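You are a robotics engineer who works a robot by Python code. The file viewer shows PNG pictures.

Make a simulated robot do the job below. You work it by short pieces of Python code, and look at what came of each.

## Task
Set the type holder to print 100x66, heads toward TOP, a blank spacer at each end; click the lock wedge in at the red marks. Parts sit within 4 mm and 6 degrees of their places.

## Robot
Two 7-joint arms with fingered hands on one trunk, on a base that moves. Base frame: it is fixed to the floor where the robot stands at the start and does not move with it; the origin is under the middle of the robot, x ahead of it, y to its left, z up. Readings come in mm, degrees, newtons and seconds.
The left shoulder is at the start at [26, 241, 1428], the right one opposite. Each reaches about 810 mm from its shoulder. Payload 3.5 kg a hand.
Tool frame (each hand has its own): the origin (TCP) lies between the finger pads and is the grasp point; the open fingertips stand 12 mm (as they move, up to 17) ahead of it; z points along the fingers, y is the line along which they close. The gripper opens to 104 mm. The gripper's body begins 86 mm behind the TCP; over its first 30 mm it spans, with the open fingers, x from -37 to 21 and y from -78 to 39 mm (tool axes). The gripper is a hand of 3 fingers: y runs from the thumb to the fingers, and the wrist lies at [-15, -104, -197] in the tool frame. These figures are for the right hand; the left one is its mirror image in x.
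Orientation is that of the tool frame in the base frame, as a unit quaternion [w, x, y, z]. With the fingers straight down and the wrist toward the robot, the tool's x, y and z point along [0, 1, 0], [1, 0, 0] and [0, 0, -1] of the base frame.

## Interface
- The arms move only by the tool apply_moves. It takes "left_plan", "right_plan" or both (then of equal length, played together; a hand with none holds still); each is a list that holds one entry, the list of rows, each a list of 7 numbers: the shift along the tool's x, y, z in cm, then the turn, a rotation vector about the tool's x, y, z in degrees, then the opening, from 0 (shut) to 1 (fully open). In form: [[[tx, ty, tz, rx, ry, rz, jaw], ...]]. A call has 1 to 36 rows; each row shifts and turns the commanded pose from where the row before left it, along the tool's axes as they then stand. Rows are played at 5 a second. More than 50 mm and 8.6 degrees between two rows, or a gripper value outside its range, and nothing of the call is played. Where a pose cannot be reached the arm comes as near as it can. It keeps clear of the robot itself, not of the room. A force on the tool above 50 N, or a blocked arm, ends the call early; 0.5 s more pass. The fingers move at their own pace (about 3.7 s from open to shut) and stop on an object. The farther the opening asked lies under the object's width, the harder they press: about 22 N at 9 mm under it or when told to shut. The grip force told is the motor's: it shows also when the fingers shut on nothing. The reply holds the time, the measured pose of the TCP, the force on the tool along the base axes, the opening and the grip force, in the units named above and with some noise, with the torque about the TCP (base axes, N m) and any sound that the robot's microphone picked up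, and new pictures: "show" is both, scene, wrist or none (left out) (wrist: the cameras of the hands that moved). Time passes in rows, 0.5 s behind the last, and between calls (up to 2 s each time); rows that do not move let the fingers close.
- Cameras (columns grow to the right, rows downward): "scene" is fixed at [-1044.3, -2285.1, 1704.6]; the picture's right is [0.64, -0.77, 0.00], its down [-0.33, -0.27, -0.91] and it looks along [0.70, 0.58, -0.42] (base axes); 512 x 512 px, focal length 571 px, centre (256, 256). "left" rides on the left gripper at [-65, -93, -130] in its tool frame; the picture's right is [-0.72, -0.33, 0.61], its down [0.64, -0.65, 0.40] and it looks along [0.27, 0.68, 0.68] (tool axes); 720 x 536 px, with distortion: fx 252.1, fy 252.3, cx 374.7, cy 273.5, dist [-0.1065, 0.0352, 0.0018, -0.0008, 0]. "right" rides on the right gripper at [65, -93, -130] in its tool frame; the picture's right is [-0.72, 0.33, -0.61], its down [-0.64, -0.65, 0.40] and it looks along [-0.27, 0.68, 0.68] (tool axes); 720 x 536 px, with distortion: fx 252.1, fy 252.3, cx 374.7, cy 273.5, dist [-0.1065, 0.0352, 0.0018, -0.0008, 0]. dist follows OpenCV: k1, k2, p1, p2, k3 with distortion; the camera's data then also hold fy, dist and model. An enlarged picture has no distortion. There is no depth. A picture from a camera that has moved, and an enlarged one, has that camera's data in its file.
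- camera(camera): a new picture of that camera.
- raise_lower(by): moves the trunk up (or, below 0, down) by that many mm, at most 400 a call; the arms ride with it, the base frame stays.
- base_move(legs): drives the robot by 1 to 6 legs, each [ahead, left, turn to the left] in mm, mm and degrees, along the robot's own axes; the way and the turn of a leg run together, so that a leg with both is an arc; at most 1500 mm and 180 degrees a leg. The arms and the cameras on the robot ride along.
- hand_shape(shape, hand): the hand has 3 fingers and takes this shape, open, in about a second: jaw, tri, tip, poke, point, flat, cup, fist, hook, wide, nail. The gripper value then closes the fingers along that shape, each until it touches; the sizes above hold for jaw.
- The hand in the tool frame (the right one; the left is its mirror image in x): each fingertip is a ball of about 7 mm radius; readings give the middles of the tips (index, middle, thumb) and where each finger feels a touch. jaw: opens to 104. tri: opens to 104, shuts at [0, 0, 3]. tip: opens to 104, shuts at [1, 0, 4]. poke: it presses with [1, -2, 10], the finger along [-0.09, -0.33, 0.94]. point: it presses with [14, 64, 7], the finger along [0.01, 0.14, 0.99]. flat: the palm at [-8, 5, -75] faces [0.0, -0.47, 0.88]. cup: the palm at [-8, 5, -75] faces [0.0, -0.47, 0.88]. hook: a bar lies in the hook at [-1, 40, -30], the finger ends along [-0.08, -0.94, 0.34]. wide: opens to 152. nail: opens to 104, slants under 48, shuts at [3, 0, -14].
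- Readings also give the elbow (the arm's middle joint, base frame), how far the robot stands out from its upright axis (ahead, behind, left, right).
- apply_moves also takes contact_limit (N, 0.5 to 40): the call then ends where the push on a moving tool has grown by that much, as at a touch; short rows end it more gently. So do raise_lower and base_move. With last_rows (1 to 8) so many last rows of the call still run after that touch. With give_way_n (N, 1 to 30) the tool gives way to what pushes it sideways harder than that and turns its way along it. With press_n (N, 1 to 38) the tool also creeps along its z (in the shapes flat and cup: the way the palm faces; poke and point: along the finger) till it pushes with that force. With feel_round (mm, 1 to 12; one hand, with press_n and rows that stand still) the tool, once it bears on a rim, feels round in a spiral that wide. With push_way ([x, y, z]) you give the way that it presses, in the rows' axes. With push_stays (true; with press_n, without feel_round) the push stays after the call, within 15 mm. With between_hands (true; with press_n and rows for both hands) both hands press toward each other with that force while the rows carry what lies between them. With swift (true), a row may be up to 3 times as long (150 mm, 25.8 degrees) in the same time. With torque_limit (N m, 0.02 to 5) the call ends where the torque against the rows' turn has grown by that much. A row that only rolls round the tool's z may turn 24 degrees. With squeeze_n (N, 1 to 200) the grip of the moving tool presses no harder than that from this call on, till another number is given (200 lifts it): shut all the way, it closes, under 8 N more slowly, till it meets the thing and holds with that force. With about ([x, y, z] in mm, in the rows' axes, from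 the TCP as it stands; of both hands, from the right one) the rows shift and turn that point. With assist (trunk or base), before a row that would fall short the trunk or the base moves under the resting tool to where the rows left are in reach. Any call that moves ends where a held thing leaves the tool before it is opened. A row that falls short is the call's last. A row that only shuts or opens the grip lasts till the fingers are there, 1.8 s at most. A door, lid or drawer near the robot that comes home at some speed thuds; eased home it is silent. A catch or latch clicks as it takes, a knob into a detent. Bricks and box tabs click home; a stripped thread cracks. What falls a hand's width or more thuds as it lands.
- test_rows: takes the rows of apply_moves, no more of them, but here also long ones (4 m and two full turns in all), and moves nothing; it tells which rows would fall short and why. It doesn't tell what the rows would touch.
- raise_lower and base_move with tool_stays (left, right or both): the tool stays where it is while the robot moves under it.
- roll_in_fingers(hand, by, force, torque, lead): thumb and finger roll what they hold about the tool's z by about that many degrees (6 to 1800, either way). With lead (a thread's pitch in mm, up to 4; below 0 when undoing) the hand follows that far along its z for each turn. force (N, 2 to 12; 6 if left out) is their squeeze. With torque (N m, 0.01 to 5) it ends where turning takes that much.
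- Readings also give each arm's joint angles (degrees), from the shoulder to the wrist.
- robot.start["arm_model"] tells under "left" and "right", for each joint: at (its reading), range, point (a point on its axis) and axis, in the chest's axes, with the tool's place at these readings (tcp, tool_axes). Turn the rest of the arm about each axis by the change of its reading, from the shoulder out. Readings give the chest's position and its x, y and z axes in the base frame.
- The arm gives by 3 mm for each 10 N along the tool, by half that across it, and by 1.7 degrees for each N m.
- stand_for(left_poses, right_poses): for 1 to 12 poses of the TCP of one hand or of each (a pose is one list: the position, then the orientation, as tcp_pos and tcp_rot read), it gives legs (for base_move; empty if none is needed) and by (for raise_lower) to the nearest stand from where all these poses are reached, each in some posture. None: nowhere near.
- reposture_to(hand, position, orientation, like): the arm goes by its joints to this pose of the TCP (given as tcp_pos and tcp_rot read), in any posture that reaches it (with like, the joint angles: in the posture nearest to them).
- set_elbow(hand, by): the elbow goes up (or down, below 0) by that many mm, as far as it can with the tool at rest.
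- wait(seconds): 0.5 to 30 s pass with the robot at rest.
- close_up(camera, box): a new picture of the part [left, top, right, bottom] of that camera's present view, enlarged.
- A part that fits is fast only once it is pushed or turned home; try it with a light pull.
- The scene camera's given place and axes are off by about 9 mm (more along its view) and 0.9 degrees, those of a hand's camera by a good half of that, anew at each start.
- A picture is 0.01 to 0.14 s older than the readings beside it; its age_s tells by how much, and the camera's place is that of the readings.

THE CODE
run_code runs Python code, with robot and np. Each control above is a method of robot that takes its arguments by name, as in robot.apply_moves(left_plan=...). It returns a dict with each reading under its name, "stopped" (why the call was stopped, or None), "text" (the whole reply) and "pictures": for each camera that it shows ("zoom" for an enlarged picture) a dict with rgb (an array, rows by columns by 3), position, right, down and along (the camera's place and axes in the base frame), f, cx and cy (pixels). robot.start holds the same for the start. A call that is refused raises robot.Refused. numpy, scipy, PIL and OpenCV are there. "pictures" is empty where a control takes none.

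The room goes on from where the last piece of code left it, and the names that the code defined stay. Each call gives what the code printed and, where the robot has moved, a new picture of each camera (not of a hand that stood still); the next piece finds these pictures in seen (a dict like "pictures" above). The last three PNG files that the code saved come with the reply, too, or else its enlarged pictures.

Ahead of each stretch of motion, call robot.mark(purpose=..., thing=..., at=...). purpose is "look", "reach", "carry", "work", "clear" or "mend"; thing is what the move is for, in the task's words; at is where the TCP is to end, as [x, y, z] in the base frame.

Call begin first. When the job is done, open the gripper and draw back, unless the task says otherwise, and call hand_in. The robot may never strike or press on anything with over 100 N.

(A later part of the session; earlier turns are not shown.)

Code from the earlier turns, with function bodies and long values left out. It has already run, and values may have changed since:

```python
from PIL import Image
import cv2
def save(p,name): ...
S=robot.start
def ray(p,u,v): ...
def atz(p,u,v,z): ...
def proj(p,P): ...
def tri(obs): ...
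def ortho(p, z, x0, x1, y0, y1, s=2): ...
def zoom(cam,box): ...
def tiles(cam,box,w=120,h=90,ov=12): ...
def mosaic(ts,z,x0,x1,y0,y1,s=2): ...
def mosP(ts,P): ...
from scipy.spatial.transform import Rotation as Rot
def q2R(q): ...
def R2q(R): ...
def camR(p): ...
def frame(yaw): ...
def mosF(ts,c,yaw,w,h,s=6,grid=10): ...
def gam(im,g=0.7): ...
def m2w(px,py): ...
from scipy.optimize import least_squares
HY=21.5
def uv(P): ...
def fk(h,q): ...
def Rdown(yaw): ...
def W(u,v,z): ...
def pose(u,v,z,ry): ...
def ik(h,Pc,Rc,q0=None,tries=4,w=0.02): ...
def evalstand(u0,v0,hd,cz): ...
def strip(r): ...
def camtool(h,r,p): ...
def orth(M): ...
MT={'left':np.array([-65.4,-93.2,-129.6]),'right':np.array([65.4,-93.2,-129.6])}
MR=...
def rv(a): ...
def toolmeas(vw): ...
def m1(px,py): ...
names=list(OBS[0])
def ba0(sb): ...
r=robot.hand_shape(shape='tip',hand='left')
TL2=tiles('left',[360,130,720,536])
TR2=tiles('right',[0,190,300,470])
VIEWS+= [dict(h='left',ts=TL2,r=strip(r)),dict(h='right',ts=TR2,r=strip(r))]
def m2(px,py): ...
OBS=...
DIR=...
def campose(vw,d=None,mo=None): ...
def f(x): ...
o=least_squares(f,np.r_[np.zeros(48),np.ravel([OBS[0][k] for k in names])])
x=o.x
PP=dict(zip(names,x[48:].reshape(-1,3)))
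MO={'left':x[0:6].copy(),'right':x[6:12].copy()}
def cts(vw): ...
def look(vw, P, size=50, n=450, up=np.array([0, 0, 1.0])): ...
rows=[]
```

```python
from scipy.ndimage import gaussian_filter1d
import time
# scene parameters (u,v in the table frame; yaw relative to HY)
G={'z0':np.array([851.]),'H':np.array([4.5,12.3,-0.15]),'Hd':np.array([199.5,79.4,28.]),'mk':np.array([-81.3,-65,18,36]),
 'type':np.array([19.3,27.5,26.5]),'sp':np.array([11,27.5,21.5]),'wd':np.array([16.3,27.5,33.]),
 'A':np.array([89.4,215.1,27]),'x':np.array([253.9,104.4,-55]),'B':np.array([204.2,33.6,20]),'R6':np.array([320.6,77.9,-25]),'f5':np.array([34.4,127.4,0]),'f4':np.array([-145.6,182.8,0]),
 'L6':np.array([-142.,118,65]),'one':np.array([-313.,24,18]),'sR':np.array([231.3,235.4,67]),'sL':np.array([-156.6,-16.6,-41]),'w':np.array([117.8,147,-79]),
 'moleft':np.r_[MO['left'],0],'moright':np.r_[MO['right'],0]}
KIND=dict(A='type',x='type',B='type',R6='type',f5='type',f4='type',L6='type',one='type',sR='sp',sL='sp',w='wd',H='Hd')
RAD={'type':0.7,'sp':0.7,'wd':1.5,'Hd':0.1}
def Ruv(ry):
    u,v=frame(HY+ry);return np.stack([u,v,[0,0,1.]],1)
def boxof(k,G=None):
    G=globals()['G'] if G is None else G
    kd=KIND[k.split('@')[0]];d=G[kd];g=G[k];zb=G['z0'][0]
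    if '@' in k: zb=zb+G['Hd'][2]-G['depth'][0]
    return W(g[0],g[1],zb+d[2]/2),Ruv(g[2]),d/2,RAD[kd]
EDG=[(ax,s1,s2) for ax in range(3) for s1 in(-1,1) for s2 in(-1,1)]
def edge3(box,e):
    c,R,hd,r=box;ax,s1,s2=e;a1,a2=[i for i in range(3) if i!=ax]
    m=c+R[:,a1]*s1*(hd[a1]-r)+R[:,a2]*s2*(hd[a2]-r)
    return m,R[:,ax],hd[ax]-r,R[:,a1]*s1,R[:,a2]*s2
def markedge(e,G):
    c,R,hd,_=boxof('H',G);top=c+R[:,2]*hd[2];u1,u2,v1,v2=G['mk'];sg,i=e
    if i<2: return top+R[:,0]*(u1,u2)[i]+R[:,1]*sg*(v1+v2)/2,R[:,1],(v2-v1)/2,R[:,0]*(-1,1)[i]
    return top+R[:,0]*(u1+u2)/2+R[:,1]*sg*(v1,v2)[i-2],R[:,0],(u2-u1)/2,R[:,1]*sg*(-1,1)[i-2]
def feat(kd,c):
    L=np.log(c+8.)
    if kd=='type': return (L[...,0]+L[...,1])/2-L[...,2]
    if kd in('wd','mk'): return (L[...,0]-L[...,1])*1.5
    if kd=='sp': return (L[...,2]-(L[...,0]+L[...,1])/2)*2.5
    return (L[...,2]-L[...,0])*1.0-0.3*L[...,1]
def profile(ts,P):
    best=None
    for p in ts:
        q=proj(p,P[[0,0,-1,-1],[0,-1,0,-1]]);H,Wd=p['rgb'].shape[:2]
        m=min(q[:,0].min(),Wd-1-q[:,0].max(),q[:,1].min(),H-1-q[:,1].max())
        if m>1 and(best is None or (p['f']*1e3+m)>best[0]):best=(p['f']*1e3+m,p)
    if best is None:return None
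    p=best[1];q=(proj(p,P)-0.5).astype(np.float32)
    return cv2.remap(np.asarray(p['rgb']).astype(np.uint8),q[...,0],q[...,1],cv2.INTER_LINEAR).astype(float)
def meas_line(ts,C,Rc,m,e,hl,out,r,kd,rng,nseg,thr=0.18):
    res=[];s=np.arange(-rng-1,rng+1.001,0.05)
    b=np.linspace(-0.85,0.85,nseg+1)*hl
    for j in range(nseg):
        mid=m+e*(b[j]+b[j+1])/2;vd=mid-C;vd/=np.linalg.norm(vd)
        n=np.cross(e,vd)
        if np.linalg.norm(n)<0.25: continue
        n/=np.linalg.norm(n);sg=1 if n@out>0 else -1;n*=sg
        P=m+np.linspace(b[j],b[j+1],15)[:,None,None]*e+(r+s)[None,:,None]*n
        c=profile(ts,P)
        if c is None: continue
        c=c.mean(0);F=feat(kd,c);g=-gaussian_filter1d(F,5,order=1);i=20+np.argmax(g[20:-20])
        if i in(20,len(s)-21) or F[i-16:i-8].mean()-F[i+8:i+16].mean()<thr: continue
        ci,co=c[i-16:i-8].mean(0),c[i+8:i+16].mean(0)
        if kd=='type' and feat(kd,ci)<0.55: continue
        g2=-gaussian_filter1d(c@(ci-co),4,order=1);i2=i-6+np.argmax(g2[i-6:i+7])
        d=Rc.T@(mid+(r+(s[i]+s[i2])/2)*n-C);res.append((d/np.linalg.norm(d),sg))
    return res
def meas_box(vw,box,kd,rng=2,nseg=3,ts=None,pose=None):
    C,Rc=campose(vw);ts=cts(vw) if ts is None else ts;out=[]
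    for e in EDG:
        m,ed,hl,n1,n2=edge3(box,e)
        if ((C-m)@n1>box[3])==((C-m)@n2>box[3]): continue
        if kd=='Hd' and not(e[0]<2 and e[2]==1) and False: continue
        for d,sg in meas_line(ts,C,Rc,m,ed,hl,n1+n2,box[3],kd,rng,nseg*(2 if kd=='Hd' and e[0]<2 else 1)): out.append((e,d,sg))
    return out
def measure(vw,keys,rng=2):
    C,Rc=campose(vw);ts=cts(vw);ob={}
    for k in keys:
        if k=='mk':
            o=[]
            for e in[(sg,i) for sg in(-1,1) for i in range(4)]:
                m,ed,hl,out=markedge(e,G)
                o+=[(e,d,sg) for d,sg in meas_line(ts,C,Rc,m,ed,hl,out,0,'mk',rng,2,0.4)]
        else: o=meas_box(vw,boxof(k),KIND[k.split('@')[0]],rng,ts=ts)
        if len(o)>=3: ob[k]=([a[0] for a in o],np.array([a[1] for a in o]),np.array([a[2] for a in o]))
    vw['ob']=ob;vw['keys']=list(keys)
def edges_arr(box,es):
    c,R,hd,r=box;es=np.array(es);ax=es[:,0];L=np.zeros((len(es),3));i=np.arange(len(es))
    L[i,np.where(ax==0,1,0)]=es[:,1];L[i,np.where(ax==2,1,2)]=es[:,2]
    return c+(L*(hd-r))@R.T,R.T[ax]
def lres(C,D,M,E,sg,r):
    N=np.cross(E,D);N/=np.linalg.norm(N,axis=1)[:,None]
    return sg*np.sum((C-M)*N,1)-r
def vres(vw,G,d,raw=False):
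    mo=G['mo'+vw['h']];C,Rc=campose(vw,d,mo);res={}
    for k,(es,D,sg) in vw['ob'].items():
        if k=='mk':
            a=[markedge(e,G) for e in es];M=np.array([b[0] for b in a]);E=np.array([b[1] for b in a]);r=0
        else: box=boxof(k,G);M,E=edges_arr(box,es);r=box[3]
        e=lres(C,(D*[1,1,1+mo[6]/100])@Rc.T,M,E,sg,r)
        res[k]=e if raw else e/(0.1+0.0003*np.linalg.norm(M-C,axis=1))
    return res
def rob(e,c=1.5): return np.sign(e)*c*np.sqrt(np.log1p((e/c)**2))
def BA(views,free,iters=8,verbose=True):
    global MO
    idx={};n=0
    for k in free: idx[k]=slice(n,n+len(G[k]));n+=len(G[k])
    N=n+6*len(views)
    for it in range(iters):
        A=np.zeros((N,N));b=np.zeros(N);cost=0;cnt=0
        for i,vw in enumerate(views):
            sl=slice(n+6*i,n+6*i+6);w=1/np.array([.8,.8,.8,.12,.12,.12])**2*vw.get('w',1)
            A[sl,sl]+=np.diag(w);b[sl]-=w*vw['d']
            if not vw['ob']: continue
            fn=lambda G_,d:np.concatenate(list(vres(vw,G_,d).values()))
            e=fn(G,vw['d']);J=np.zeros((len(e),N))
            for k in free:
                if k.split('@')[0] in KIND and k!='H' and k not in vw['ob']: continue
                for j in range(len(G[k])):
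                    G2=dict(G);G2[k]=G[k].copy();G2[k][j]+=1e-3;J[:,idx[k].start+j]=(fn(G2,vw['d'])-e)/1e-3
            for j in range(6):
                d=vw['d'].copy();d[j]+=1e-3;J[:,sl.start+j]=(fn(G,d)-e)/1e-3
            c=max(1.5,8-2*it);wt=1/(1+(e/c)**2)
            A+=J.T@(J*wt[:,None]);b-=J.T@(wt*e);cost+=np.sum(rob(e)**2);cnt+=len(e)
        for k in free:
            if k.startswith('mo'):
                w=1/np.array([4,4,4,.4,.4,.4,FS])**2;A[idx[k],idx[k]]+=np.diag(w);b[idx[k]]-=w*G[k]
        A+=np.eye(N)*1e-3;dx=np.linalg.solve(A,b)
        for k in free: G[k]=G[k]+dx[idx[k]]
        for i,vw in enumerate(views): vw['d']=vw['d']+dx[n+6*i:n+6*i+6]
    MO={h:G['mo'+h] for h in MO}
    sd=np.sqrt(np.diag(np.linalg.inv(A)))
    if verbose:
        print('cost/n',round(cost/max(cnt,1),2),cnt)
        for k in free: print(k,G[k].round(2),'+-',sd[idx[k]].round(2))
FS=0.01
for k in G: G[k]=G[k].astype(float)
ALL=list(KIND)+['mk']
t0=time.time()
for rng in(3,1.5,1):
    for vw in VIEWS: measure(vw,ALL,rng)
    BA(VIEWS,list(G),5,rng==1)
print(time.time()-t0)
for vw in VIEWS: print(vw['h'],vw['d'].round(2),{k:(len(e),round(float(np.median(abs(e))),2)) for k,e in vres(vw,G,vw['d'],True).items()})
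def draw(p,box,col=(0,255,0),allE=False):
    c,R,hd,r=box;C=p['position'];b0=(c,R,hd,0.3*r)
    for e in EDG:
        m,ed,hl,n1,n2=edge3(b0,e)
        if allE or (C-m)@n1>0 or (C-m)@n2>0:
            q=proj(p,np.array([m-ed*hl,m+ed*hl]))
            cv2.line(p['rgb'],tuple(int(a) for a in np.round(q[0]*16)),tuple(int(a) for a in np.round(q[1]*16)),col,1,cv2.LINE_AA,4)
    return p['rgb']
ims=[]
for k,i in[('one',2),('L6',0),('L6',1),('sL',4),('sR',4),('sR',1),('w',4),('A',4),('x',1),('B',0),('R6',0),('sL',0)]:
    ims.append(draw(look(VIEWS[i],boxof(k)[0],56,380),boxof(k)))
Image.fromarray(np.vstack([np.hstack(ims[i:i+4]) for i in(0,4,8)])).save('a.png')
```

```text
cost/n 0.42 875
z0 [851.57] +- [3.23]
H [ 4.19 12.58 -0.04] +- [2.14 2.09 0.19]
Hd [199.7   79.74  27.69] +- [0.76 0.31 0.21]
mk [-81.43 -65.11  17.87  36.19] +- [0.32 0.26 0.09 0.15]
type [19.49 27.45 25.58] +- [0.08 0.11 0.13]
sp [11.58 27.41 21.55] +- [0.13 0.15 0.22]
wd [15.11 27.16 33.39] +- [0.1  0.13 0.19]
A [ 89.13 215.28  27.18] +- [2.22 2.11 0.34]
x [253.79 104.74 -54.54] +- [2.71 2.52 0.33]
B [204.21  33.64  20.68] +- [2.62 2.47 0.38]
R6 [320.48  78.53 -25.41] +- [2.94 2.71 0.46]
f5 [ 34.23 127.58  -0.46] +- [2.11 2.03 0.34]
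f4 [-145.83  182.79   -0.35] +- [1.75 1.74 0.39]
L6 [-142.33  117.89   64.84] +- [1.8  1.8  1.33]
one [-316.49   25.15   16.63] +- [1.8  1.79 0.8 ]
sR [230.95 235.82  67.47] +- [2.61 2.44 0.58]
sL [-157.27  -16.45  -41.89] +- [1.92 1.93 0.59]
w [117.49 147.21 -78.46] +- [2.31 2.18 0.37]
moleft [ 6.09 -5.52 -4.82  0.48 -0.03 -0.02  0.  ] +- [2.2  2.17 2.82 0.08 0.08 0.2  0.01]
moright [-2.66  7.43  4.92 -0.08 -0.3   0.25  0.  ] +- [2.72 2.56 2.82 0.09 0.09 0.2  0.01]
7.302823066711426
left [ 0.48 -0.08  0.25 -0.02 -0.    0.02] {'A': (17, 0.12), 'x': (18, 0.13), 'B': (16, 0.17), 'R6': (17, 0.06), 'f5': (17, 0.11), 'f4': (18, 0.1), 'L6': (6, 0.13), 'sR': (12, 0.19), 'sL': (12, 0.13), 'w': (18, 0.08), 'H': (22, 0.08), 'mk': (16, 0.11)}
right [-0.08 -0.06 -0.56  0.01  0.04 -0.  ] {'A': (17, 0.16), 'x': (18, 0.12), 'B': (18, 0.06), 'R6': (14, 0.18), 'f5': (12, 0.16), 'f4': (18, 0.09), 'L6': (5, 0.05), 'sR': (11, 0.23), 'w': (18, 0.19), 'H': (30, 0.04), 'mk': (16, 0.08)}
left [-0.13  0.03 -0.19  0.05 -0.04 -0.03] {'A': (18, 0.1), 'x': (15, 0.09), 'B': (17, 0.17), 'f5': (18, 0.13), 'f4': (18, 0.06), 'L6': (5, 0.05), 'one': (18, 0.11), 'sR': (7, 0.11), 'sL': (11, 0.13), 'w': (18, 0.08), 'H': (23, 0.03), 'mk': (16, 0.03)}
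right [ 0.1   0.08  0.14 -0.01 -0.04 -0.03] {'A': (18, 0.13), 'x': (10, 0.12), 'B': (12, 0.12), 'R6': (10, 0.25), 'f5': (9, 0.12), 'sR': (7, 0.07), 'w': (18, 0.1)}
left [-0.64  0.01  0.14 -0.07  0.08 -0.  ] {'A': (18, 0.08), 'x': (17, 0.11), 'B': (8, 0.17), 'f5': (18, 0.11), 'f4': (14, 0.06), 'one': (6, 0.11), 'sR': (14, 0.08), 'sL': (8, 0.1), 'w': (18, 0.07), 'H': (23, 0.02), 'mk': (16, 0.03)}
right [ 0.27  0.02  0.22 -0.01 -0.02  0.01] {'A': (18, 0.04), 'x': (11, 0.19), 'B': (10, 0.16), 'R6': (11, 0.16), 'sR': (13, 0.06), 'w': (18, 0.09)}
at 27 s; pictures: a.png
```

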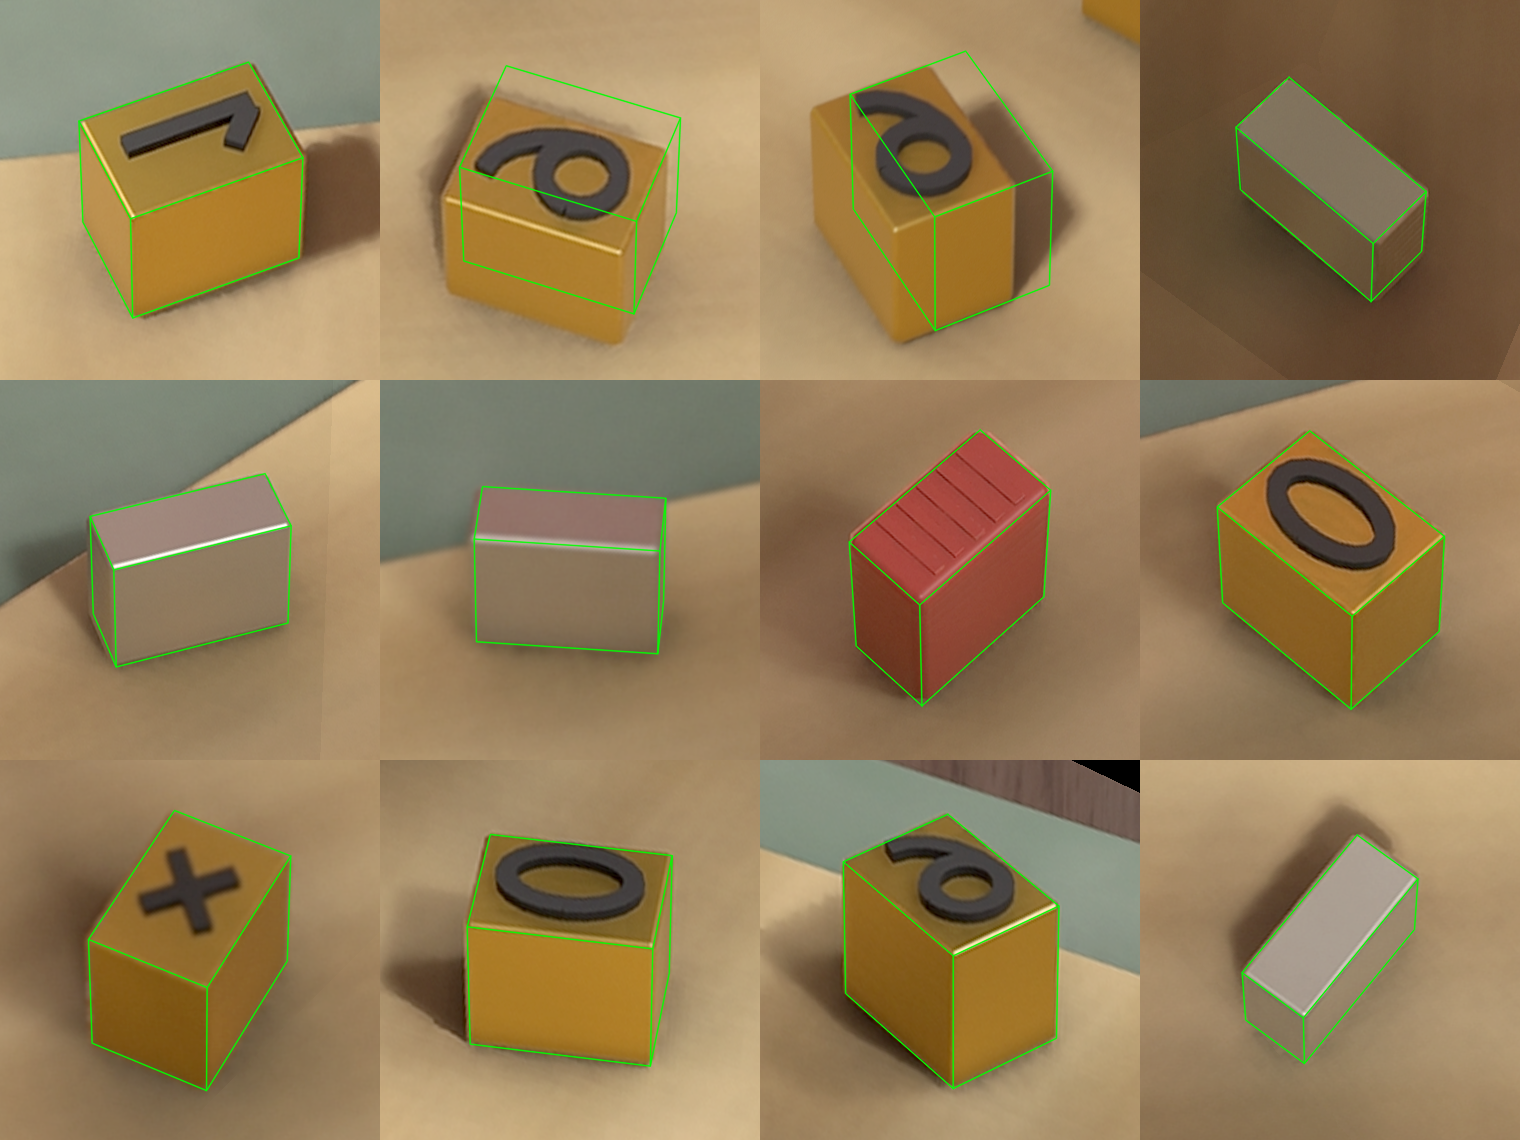

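```python
G['L6']+=[-5.5,-1.5,0]
for rng in(3,1):
    for vw in VIEWS: measure(vw,ALL,rng)
    BA(VIEWS,list(G),5,False)
print(G['L6'],G['H'],G['z0'],G['type'],G['sp'],G['wd'])
def HP(u,v,z=0):  # holder frame, z from its top
    c,R,hd,_=boxof('H');return c+R@np.array([u,v,hd[2]+z])
def toH(P):
    c,R,hd,_=boxof('H');return R.T@(np.asarray(P)-c)-[0,0,hd[2]]
ims=[]
for i in(0,1,4):
    print(toH(campose(VIEWS[i])[0]))
    row=[mosF(cts(VIEWS[i]),HP(u,0),HY+G['H'][2],44,36,12,5) for u in(-75,75)]
    ims.append(np.clip(np.hstack(row)*2.2,0,255).astype(np.uint8))
Image.fromarray(np.vstack(ims)).save('a.png')
```

```text
[-145.874  112.843   65.006] [ 3.987 12.713 -0.044] [851.711] [19.499 27.449 25.558] [11.51  27.224 21.757] [15.104 27.168 33.352]
[-172.684 -194.657  439.921]
[  93.577 -207.589  422.491]
[  7.983 -25.602 342.305]
at 27 s; pictures: a.png
```

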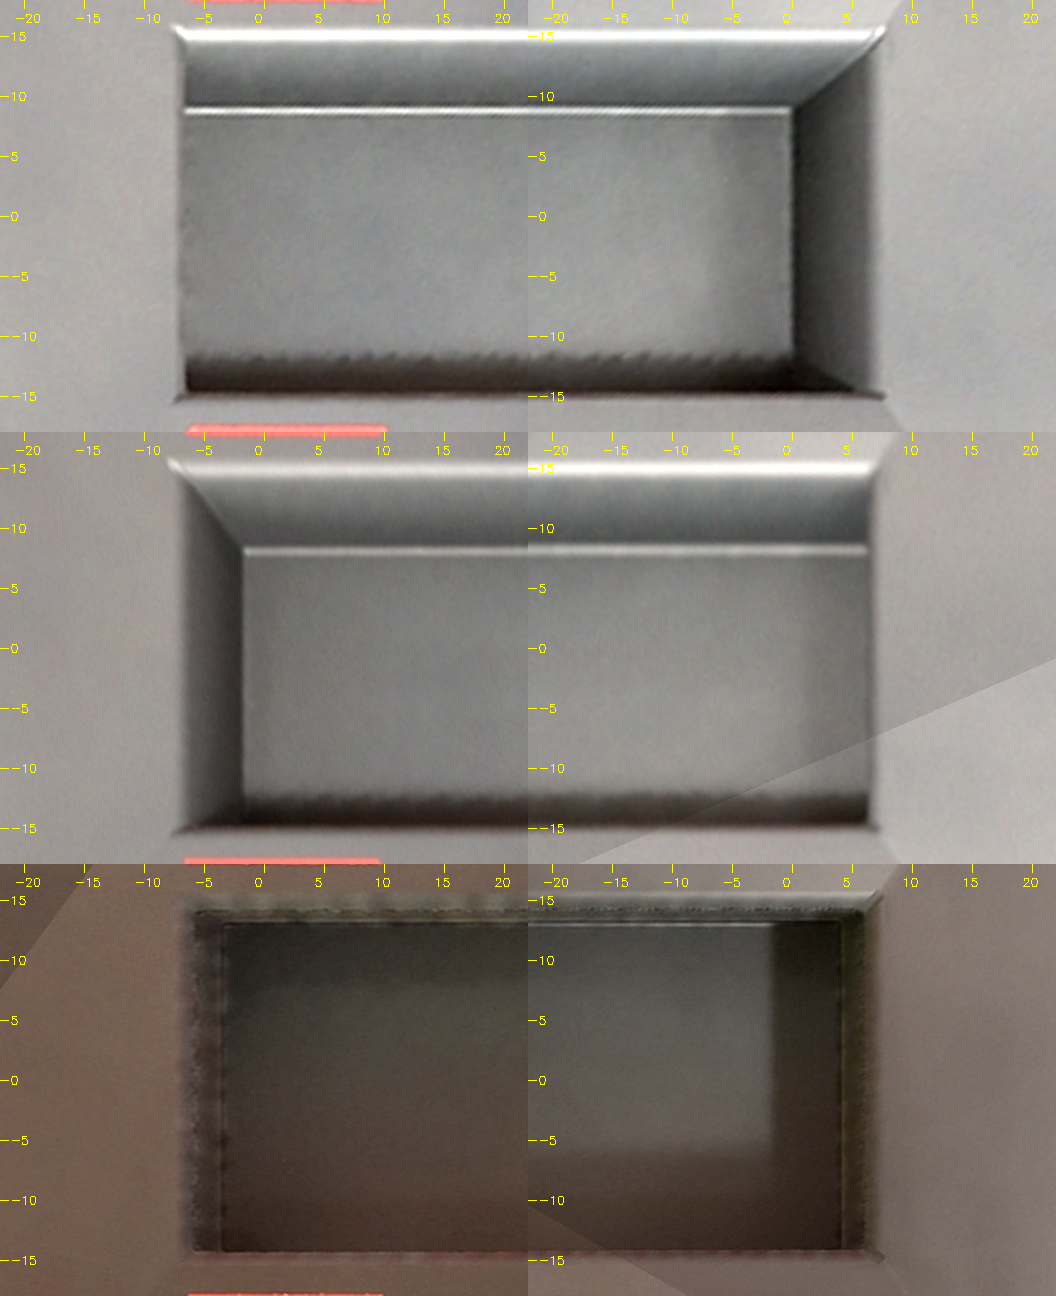

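```python
G['depth']=np.array([11.8])
def toolest(vw): return vw['t0']+vw['d'][:3],rv(vw['d'][3:])@vw['R0']
CUR={'left':toolest(VIEWS[4]),'right':toolest(VIEWS[5])}
JAW={'left':1.0,'right':1.0}
def rows_from(t,R,poses,jaws):
    rows=[]
    for (t2,R2),j in zip(poses,jaws):
        rows.append([*map(float,R.T@(t2-t)/10),*map(float,np.degrees(Rot.from_matrix(R.T@R2).as_rotvec())),float(j)]);t,R=t2,R2
    return rows
def path(h,t1,R1,via=(),n=None,step=40,rstep=8,rwin=(0,1)):
    t0,R0=CUR[h];P=np.array([t0,*via,t1],float)
    for _ in range(4):
        if len(P)>2:
            Q=[P[0]]
            for a,b in zip(P[:-1],P[1:]): Q+=[.75*a+.25*b,.25*a+.75*b]
            P=np.array(Q+[P[-1]])
    s=np.r_[0,np.cumsum(np.linalg.norm(np.diff(P,axis=0),axis=1))]+np.arange(len(P))*1e-9
    w=Rot.from_matrix(R0.T@R1).as_rotvec()
    def gen(n):
        x=np.arange(n)+.5;vel=np.minimum(1,np.minimum(x,n-x)/max(1,min(3,n/3)));f=np.cumsum(vel)/vel.sum()
        g=np.clip((f-rwin[0])/(rwin[1]-rwin[0]),0,1)
        return [(np.array([np.interp(a*s[-1],s,P[:,i]) for i in range(3)]),R0@Rot.from_rotvec(w*b).as_matrix()) for a,b in zip(f,g)]
    if n: return gen(n)
    for n in range(1,60):
        ps=gen(n);rw=np.array(rows_from(t0,R0,ps,[0]*n))
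        if np.linalg.norm(rw[:,:3],axis=1).max()*10<=step and np.linalg.norm(rw[:,3:6],axis=1).max()<=rstep: return ps
def mkrows(h,ps,jaw=None):
    j=JAW[h] if jaw is None else jaw
    return rows_from(*CUR[h],ps,j if np.ndim(j) else [j]*len(ps))
LOG=[]
def brief(r,h):
    print(h,'stop:',r['stopped'],'uv',uv(r[h+'_tcp_pos']),'F',r.get(h+'_mean force',r[h+'_wrist_force']),'open',r[h+'_opening'],'grip',r[h+'_gripper_force'],'tips',r[h+'_fingertips'][0],r[h+'_fingertips'][2],'q',r[h+'_joint angles'],'chest',r['chest position'])
    known=set(S.keys())|{'left_mean force','right_mean force'}
    ex={k:v for k,v in r.items() if k not in known}
    if ex: print('   ',ex)
def play(plans,jaws={},**kw):
    global r
    a={h+'_plan':[mkrows(h,ps,jaws.get(h))] for h,ps in plans.items()}
    r=robot.apply_moves(**a,**kw);LOG.append(strip(r))
    for h,ps in plans.items():
        JAW[h]=a[h+'_plan'][0][-1][6]
        CUR[h]=ps[-1] if r['stopped'] is None else (np.array(r[h+'_tcp_pos']),q2R(r[h+'_tcp_rot']))
        brief(r,h)
    return r
def test(plans): print(robot.test_rows(**{h+'_plan':[mkrows(h,ps)] for h,ps in plans.items()})['text'])
def top(k): c,R,hd,_=boxof(k);return c+[0,0,hd[2]]
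def Rk(k): return Rdown(HY+G[k][2])
Z=np.array([0,0,1.])
pr_=path('right',top('sR')+45*Z,Rk('sR'));pl_=path('left',top('one')+45*Z,Rk('one'))
print(len(pr_),len(pl_))
test({'right':pr_+[(top('sR'),Rk('sR'))]});test({'left':pl_+[(top('one')-2*Z,Rk('one'))]})
Cc=np.array(r['chest position']);Rc_=np.array(r['chest axes']).T
for h,ks in(('right',['sR','A','B','x','R6']),('left',['one','L6','sL','w'])):
    for k in ks:
        q,e,m,pts=ik(h,Rc_.T@(top(k)-Cc),Rc_.T@Rk(k),tries=2);print(h,k,q.round(0),round(e,1),round(m))
```

```text
12 12
every row is in reach
right fingertips at the last pose, as now bent (base frame): [[841.0, -152.0, 871.0], [850.0, -214.0, 920.0], [840.0, -269.0, 871.0]]
every row is in reach
left fingertips at the last pose, as now bent (base frame): [[490.0, 258.0, 874.0], [435.0, 227.0, 923.0], [398.0, 186.0, 874.0]]
right sR [ 50.  21. -42.  41.  80. -61. -72.] 0.0 39
right A [ 37.  13. -47.  73.  25. -54.  14.] 0.0 36
right B [  1.  39. -35. 120.  14. -59.  28.] 0.0 24
right x [ 11.  10. -26. 100. -24. -96.  76.] 0.0 19
right R6 [  5.  41. -32. 113.   1. -75.  69.] 0.0 31
left one [ -6.  59. -31. 120.   5. -61.  74.] 0.0 24
left L6 [  15.   -4.  -26.   89.  -36. -101.   84.] 0.0 14
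left sL [ -4.  47. -35. 123.  29. -49.   6.] 0.0 21
left w [ 54.  -1. -72.  53.  70. -48. -37.] 0.0 22
at 30 s; pictures: scene
```

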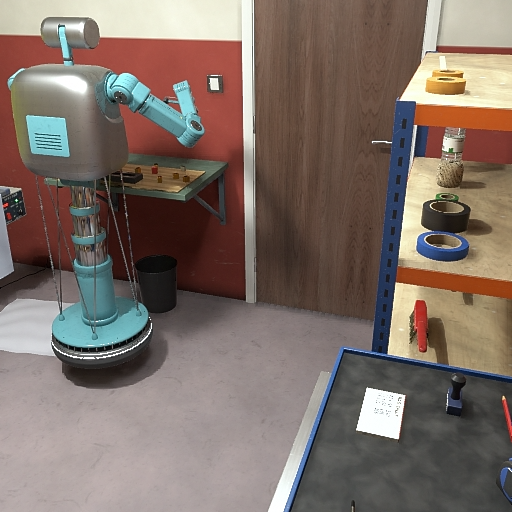

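```python
def fl(a): return [round(float(b),1) for b in a]
robot.mark(purpose='reach',thing='blank spacer (right hand) and type 1 (left hand)',at=fl(top('sR')+45*Z))
play({'right':path('right',top('sR')+45*Z,Rk('sR'),n=14),'left':path('left',top('one')+45*Z,Rk('one'),n=14)},{'right':0.46,'left':0.46})
r=robot.wait(seconds=0.5);brief(r,'right');brief(r,'left')
def snap(h,keys,tips=True):
    p=robot.camera(camera=h)['pictures'][h]
    vw=dict(h=h,ts=[p],r=strip(r),d=np.zeros(6),ob={},cmd=CUR[h]);vw['t0'],vw['R0']=toolmeas(vw)
    pc=cts(vw)[0];ts=[]
    groups=[]
    for k in keys:
        if k=='mk': continue
        if k=='H': groups+=[np.array([HP(u+a,b,c) for a in(-28,28) for b in(-44,44) for c in(0,-28)]) for u in(-76,-25,25,76)]
        else:
            c,R,hd,_=boxof(k);groups.append(np.array([c+R@((hd+6)*[a,b,d]) for a in(-1,1) for b in(-1,1) for d in(-1,1)]))
    if tips: groups.append(np.array([vw['t0']+vw['R0']@np.array([a,b,c]) for a in(-14,14) for b,c in((-36,-8),(36,-8),(-40,12),(40,12),(-20,34),(20,34))]))
    for g in groups:
        if ((g-pc['position'])@pc['along']).min()<20: continue
        q=proj(pc,g);lo=np.maximum(q.min(0),0);hi=np.minimum(q.max(0),[720,536])
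        if (hi-lo).min()<10: continue
        w=min(max(hi[0]-lo[0],(hi[1]-lo[1])*4/3,120),700);c=(lo+hi)/2
        x=np.clip(c[0]-w/2,0,720-w);y=np.clip(c[1]-w*3/8,0,536-w*.75)
        ts.append(zoom(h,[x,y,x+w,y+w*.75]))
    vw['full']=p;vw['ts']=ts;return vw
vR=snap('right',['sR','A','w','f5','f4','L6','H']);vL=snap('left',['one','L6','f4','sL'])
for vw in(vR,vL): print(vw['t0']-vw['cmd'][0],np.array(r[vw['h']+'_tcp_pos'])-vw['cmd'][0],np.degrees(Rot.from_matrix(vw['R0']@vw['cmd'][1].T).as_rotvec()))
def drawtips(p,vw):
    t,R=toolest(vw)
    for i in(0,2):
        c=t+R@np.array(vw['r'][vw['h']+'_fingertips'][i]);q=proj(p,c);rad=7*p['f']/((c-p['position'])@p['along'])
        cv2.circle(p['rgb'],(int(q[0]),int(q[1])),int(rad),(0,255,255),1,cv2.LINE_AA)
    return p['rgb']
ims=[]
for vw,k in((vR,'sR'),(vL,'one')):
    p=look(vw,vw['t0']-25*Z,130,750);draw(p,boxof(k));ims.append(drawtips(p,vw))
Image.fromarray(np.hstack(ims)).save('a.png')
```

```text
right stop: None uv [229.4 236.3 918.5] F [0.1, -0.2, 0.1] open 46.7 grip 0.0 tips [0.1, 30.7, 3.3] [0.0, -31.6, 3.8] q [48.0, 23.2, -34.5, 53.5, 71.8, -69.0, -63.7] chest [262.2, -213.3, 1333.1]
    {"left joints allow a turn about the tool's z of": [240.0, -80.0], "right joints allow a turn about the tool's z of": [160.0, -20.0]}
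left stop: None uv [-317.    25.9  922.4] F [0.2, 0.9, -0.2] open 46.7 grip 0.1 tips [0.2, 30.7, 3.8] [-0.2, -31.9, 2.1] q [-17.6, 27.9, 2.8, 128.2, 8.6, -73.0, 32.1] chest [262.2, -213.3, 1333.1]
    {"left joints allow a turn about the tool's z of": [240.0, -80.0], "right joints allow a turn about the tool's z of": [160.0, -20.0]}
right stop: None uv [229.3 236.3 918.7] F [0.23, 0.18, 0.19] open 46.7 grip 0.1 tips [0.1, 30.7, 3.3] [0.0, -31.6, 3.8] q [47.9, 23.2, -34.5, 53.6, 71.8, -68.9, -63.6] chest [262.2, -213.4, 1333.1]
left stop: None uv [-316.9   25.7  922.5] F [0.19, -0.12, 0.21] open 46.7 grip 0.1 tips [0.2, 30.7, 3.8] [-0.2, -31.9, 2.1] q [-17.6, 27.9, 2.7, 128.2, 8.5, -73.1, 32.2] chest [262.2, -213.4, 1333.1]
[0.094 1.19  0.422] [-0.037  1.536  0.231] [-0.094  0.143 -0.066]
[0.36  0.114 0.332] [0.34  0.386 0.231] [ 0.167  0.028 -0.239]
at 34 s; pictures: scene, right, left, a.png
```

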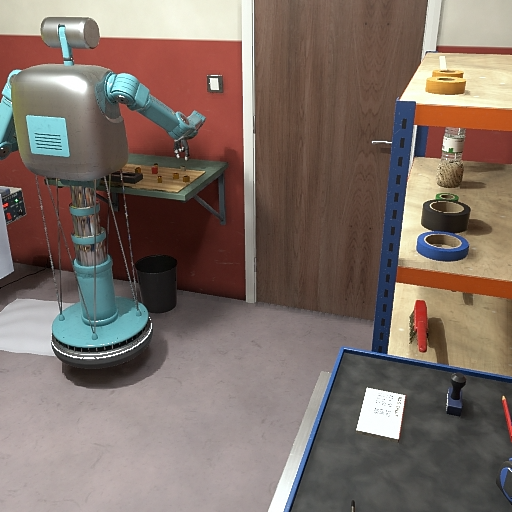

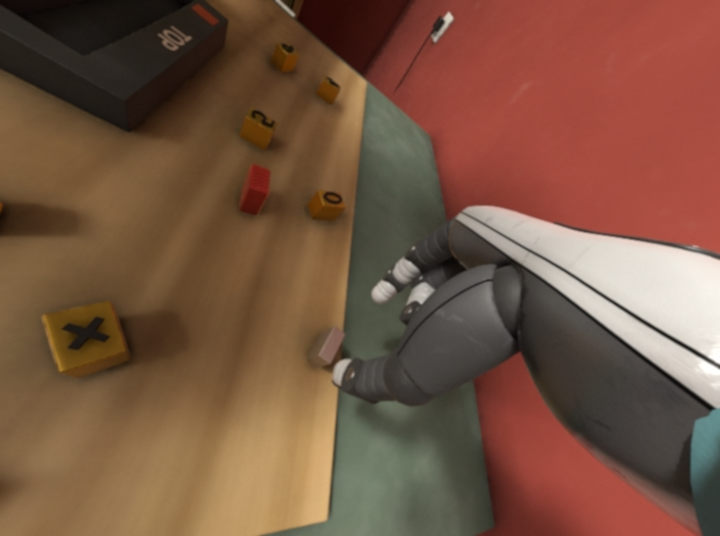

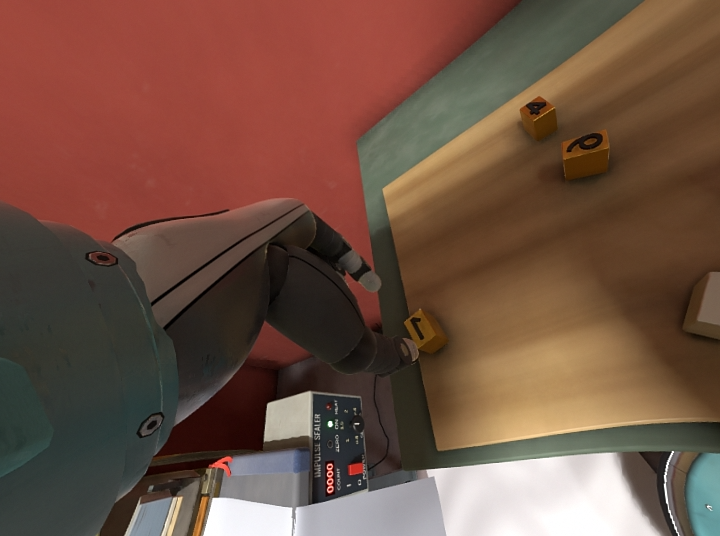

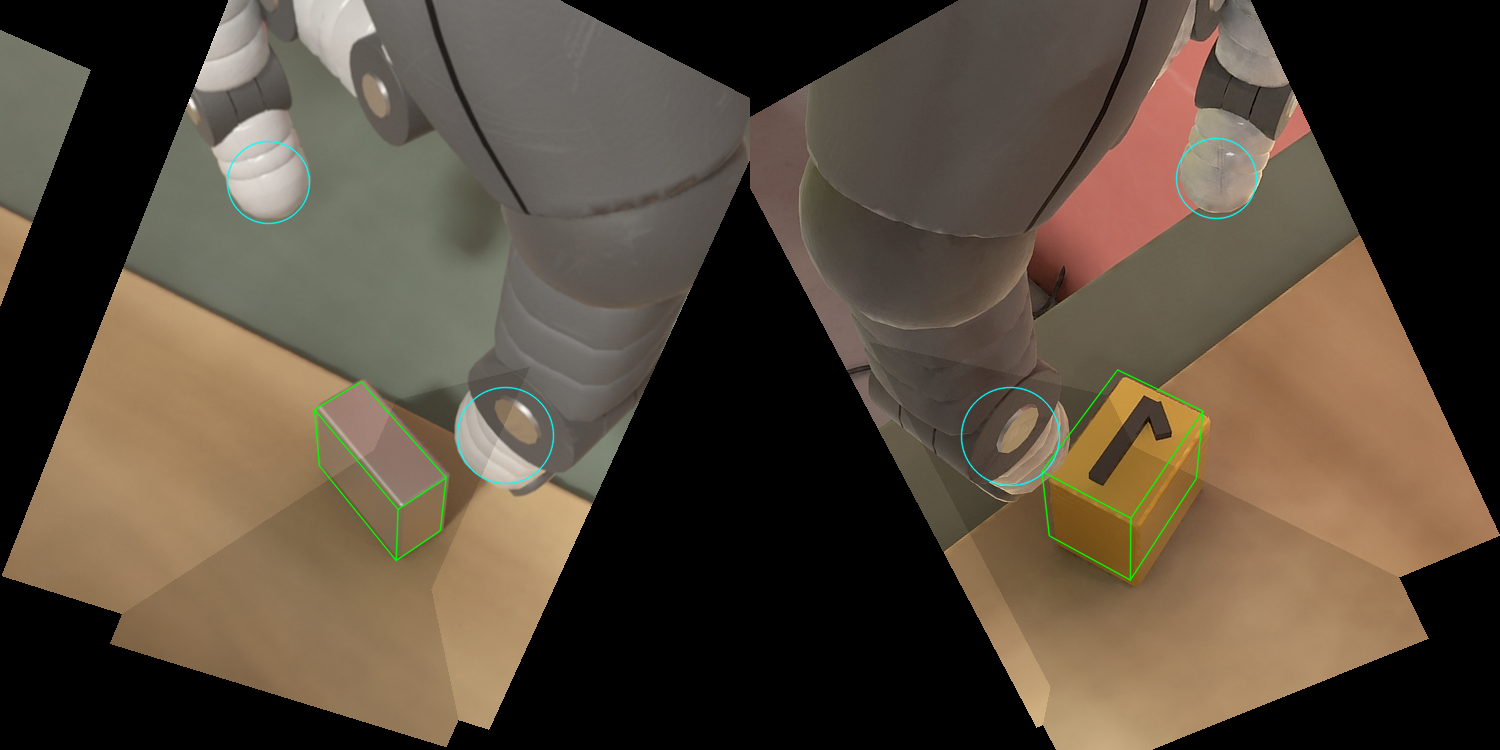

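```python
TIPOBS={'left':[],'right':[]}
for vw,pts in((vR,[(268,180),(505,442)]),(vL,[(471,173),(271,446)])):
    p=look(vw,vw['t0']-25*Z,130,750);C,Rc=campose(vw)
    for T,q in zip(([0,30.7,3.6],[0,-31.7,3.0]),pts): TIPOBS[vw['h']].append((np.array(T),Rc.T@ray(p,*q)[1]))
_vres=vres
def vres(vw,G,d,raw=False):
    if vw.get('tipview'):
        h=vw['h'];mo=G['mo'+h];C=MT[h]+mo[:3];Rc=rv(mo[3:6])@MR[h]
        return {'tip':np.concatenate([np.cross(T-C,Rc@(D*[1,1,1+mo[6]/100])) for T,D in TIPOBS[h]])/(1 if raw else 0.5)}
    return _vres(vw,G,d,raw)
TV=[dict(h=h,tipview=True,ob={'tip':1},d=np.zeros(6)) for h in('left','right')]
vR=snap('right',['sR','A','w','f5','f4','L6','H','x'])
VIEWS+=[vR,vL]
for rng in(3,1.5,1):
    measure(vR,['sR','A','w','f5','f4','L6','H','x','mk'],rng);measure(vL,['one','L6','f4','sL'],rng)
    BA(VIEWS+TV,[k for k in G if k!='depth'],5,rng==1)
def rep(vw): print(vw['h'],vw['d'].round(2),{k:(len(e),round(float(np.median(abs(e))),2)) for k,e in vres(vw,G,vw['d'],True).items()})
for vw in VIEWS+TV: rep(vw)
def angs(R): return np.degrees(Rot.from_matrix(R).as_rotvec())
ims=[]
for vw,k in((vR,'sR'),(vL,'one')):
    t,R=toolest(vw);print(k,'top in tool',R.T@(top(k)-t),angs(R.T@Rk(k)))
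    p=look(vw,vw['t0']-25*Z,130,750);draw(p,boxof(k));ims.append(drawtips(p,vw))
Image.fromarray(np.hstack(ims)).save('a.png')
```

```text
cost/n 0.43 1073
z0 [850.88] +- [1.04]
H [ 4.09 13.07  0.01] +- [0.43 0.54 0.09]
Hd [199.57  79.72  27.83] +- [0.31 0.14 0.12]
mk [-81.41 -65.09  17.84  36.16] +- [0.14 0.12 0.07 0.08]
type [19.49 27.45 25.54] +- [0.04 0.05 0.07]
sp [11.5  27.22 22.06] +- [0.1  0.11 0.18]
wd [15.23 27.13 33.25] +- [0.07 0.09 0.12]
A [ 88.96 215.79  27.27] +- [0.44 0.68 0.28]
x [253.82 105.41 -54.36] +- [0.49 0.68 0.25]
B [204.18  34.26  20.71] +- [0.47 0.62 0.34]
R6 [320.45  79.21 -25.3 ] +- [0.56 0.73 0.43]
f5 [ 34.03 128.07  -0.12] +- [0.41 0.6  0.26]
f4 [-145.92  183.08   -0.33] +- [0.53 0.69 0.28]
L6 [-145.2   112.66   64.89] +- [0.51 0.64 0.33]
one [-315.97   25.54   16.77] +- [0.72 0.75 0.39]
sR [230.74 236.3   67.69] +- [0.51 0.77 0.39]
sL [-157.17  -16.06  -42.12] +- [0.54 0.6  0.56]
w [117.36 147.75 -78.4 ] +- [0.42 0.63 0.27]
moleft [ 7.43 -4.99 -4.06  0.48 -0.15 -0.01  0.  ] +- [0.53 0.58 0.81 0.07 0.07 0.1  0.01]
moright [-2.64  8.11  5.6  -0.04 -0.32  0.23  0.  ] +- [0.55 0.56 0.83 0.07 0.07 0.1  0.01]
left [ 0.51 -0.67  0.06  0.06 -0.01  0.05] {'A': (17, 0.13), 'x': (18, 0.14), 'B': (16, 0.16), 'R6': (17, 0.07), 'f5': (17, 0.1), 'f4': (18, 0.07), 'L6': (11, 0.12), 'sR': (11, 0.27), 'sL': (12, 0.09), 'w': (18, 0.08), 'H': (22, 0.08), 'mk': (16, 0.13)}
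right [-0.09  0.45 -0.24 -0.01  0.04 -0.01] {'A': (17, 0.13), 'x': (18, 0.06), 'B': (18, 0.07), 'R6': (14, 0.17), 'f5': (12, 0.14), 'f4': (18, 0.11), 'L6': (12, 0.07), 'sR': (11, 0.2), 'w': (18, 0.19), 'H': (30, 0.07), 'mk': (16, 0.07)}
left [-0.13 -0.12 -0.28  0.05 -0.04 -0.  ] {'A': (18, 0.09), 'x': (16, 0.1), 'B': (17, 0.17), 'f5': (18, 0.15), 'f4': (18, 0.06), 'L6': (6, 0.12), 'one': (18, 0.13), 'sR': (7, 0.12), 'sL': (10, 0.08), 'w': (18, 0.06), 'H': (23, 0.05), 'mk': (16, 0.03)}
right [ 0.31  0.2   0.11  0.03 -0.04  0.  ] {'A': (18, 0.1), 'x': (9, 0.16), 'B': (12, 0.12), 'R6': (9, 0.27), 'f5': (9, 0.11), 'sR': (7, 0.06), 'w': (18, 0.11)}
left [-0.44 -0.46  0.19 -0.03  0.1   0.03] {'A': (18, 0.07), 'x': (17, 0.13), 'B': (8, 0.16), 'f5': (18, 0.09), 'f4': (14, 0.07), 'one': (6, 0.07), 'sR': (12, 0.15), 'sL': (8, 0.09), 'w': (18, 0.07), 'H': (23, 0.02), 'mk': (16, 0.04)}
right [ 0.41  0.17  0.22  0.02 -0.02  0.04] {'A': (18, 0.05), 'x': (11, 0.12), 'B': (10, 0.16), 'R6': (9, 0.1), 'sR': (13, 0.09), 'w': (18, 0.1)}
right [-0.45 -0.27 -0.4  -0.03 -0.05 -0.06] {'sR': (11, 0.05), 'A': (18, 0.08), 'w': (18, 0.09), 'f5': (17, 0.13), 'f4': (15, 0.23), 'L6': (14, 0.03), 'H': (12, 0.07), 'x': (15, 0.24), 'mk': (8, 0.09)}
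left [-0.12  0.7   0.34 -0.09 -0.09 -0.07] {'one': (18, 0.04), 'L6': (17, 0.05), 'f4': (17, 0.07)}
left [0. 0. 0. 0. 0. 0.] {'tip': (6, 0.4)}
right [0. 0. 0. 0. 0. 0.] {'tip': (6, 0.41)}
sR top in tool [-0.936 -0.644 45.551] [-0.125 -0.094 -0.356]
one top in tool [-1.263 -0.732 46.528] [ 0.101 -0.023 -0.405]
at 34 s; pictures: a.png
```

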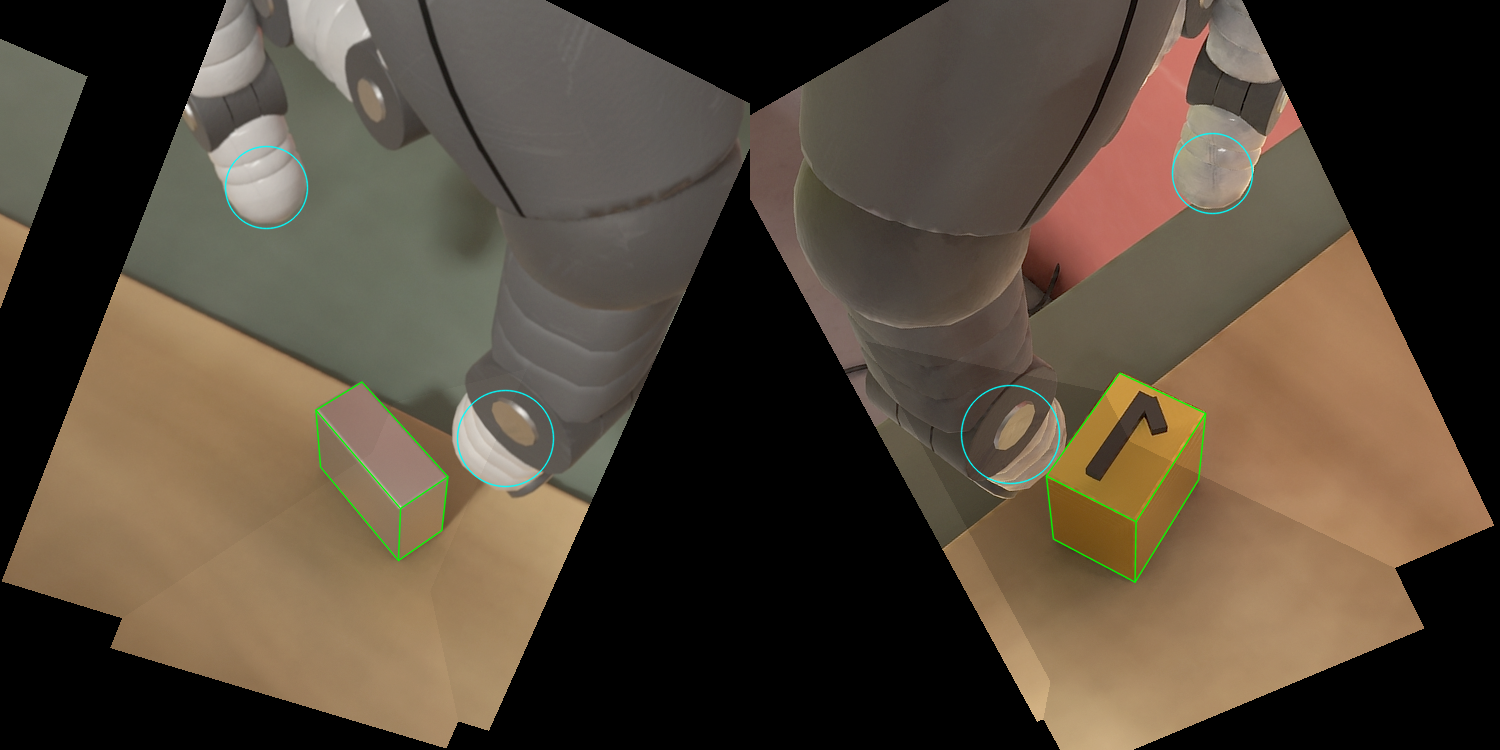

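```python
CUR={'right':toolest(vR),'left':toolest(vL)}
def hold(h,n=2): return [CUR[h]]*n
tg=top('sR')-1.2*Z+Rk('sR')@np.array([0,0.4,0])
robot.mark(purpose='reach',thing='blank spacer',at=fl(tg))
ps=path('right',tg,Rk('sR'),via=[tg+20*Z],step=14)
play({'right':ps},{'right':0.42})
v=snap('right',['sR','A','w','f5'])
def fitview(v,keys,rngs=(2.5,1)):
    for rng in rngs: measure(v,keys,rng);BA([v],[],5,False)
    rep(v);t,R=toolest(v);print('  est-cmd (uvz)',Ruv(0).T@(t-v['cmd'][0]),angs(Ruv(0).T@R@v['cmd'][1].T@Ruv(0)))
fitview(v,['sR','A','w','f5']);t,R=toolest(v);print(R.T@(top('sR')-t))
p=look(v,v['t0']-10*Z,80,750);draw(p,boxof('sR'));drawtips(p,v);save(p,'a.png')
```

```text
right stop: None uv [231.3 236.6 872.2] F [-0.7, 0.3, 0.2] open 43.6 grip 0.0 tips [-0.1, 28.4, 4.2] [-0.1, -30.1, 3.5] q [48.7, 18.5, -33.7, 39.8, 73.1, -64.1, -74.7] chest [262.2, -213.4, 1333.1]
    {"right joints allow a turn about the tool's z of": [150.0, -10.0]}
right [ 0.11  0.43  0.53  0.05 -0.1   0.15] {'sR': (8, 0.02), 'A': (14, 0.05), 'w': (18, 0.03), 'f5': (16, 0.14)}
  est-cmd (uvz) [-0.324  1.011  0.547] [0.284 0.213 0.22 ]
[ 0.814 -1.077 -0.662]
at 36 s; pictures: scene, right, a.png
```

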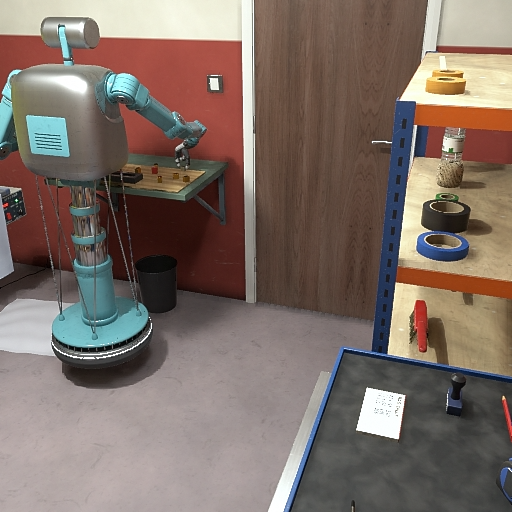

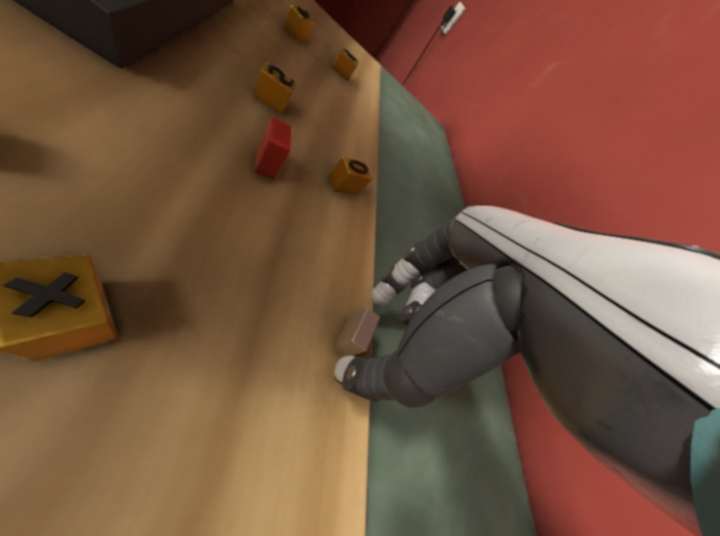

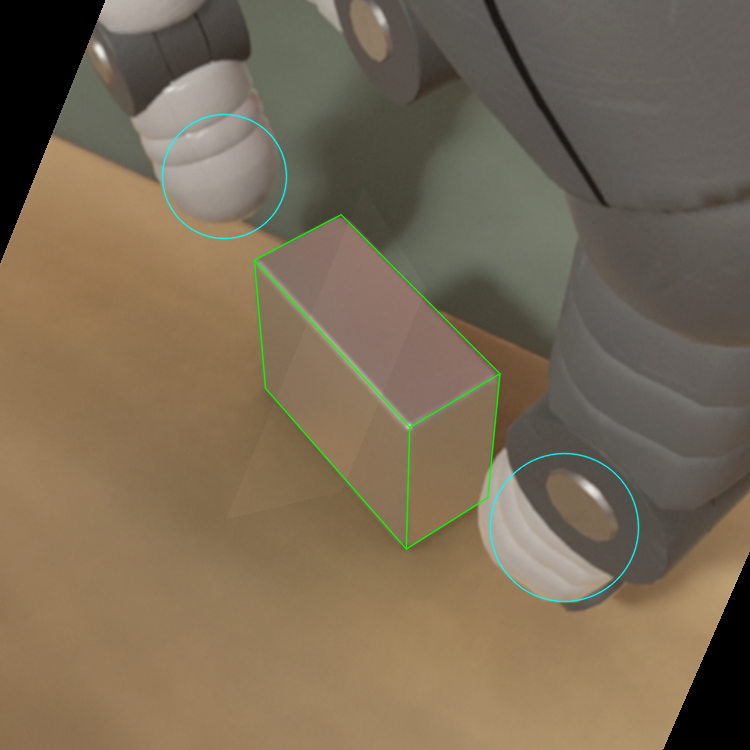

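```python
VIEWS.append(v);CUR['right']=toolest(v)
play({'right':hold('right',2)},{'right':0.0},squeeze_n=10)
v=snap('right',['sR','A','w','f5']);fitview(v,['A','w','f5'])
p=look(v,v['t0']-10*Z,80,750);draw(p,boxof('sR'));drawtips(p,v);save(p,'a.png')
```

```text
right stop: None uv [231.4 236.5 872.2] F [0.05, 0.03, 0.11] open 23.1 grip 9.9 tips [0.3, 17.7, 4.3] [-0.5, -20.1, 3.4] q [48.6, 18.5, -33.7, 40.0, 73.0, -64.1, -74.6] chest [262.2, -213.4, 1333.1]
    {'right_touch': [[-0.9, 13.6, 4.6], None, [-0.3, -13.9, 3.7]], "right joints allow a turn about the tool's z of": [150.0, -10.0]}
right [-0.17 -0.14 -0.43 -0.   -0.07  0.1 ] {'A': (14, 0.04), 'w': (18, 0.06), 'f5': (16, 0.11)}
  est-cmd (uvz) [ 0.487 -0.565 -0.893] [ 0.008 -0.087 -0.051]
at 38 s; pictures: scene, right, a.png
```

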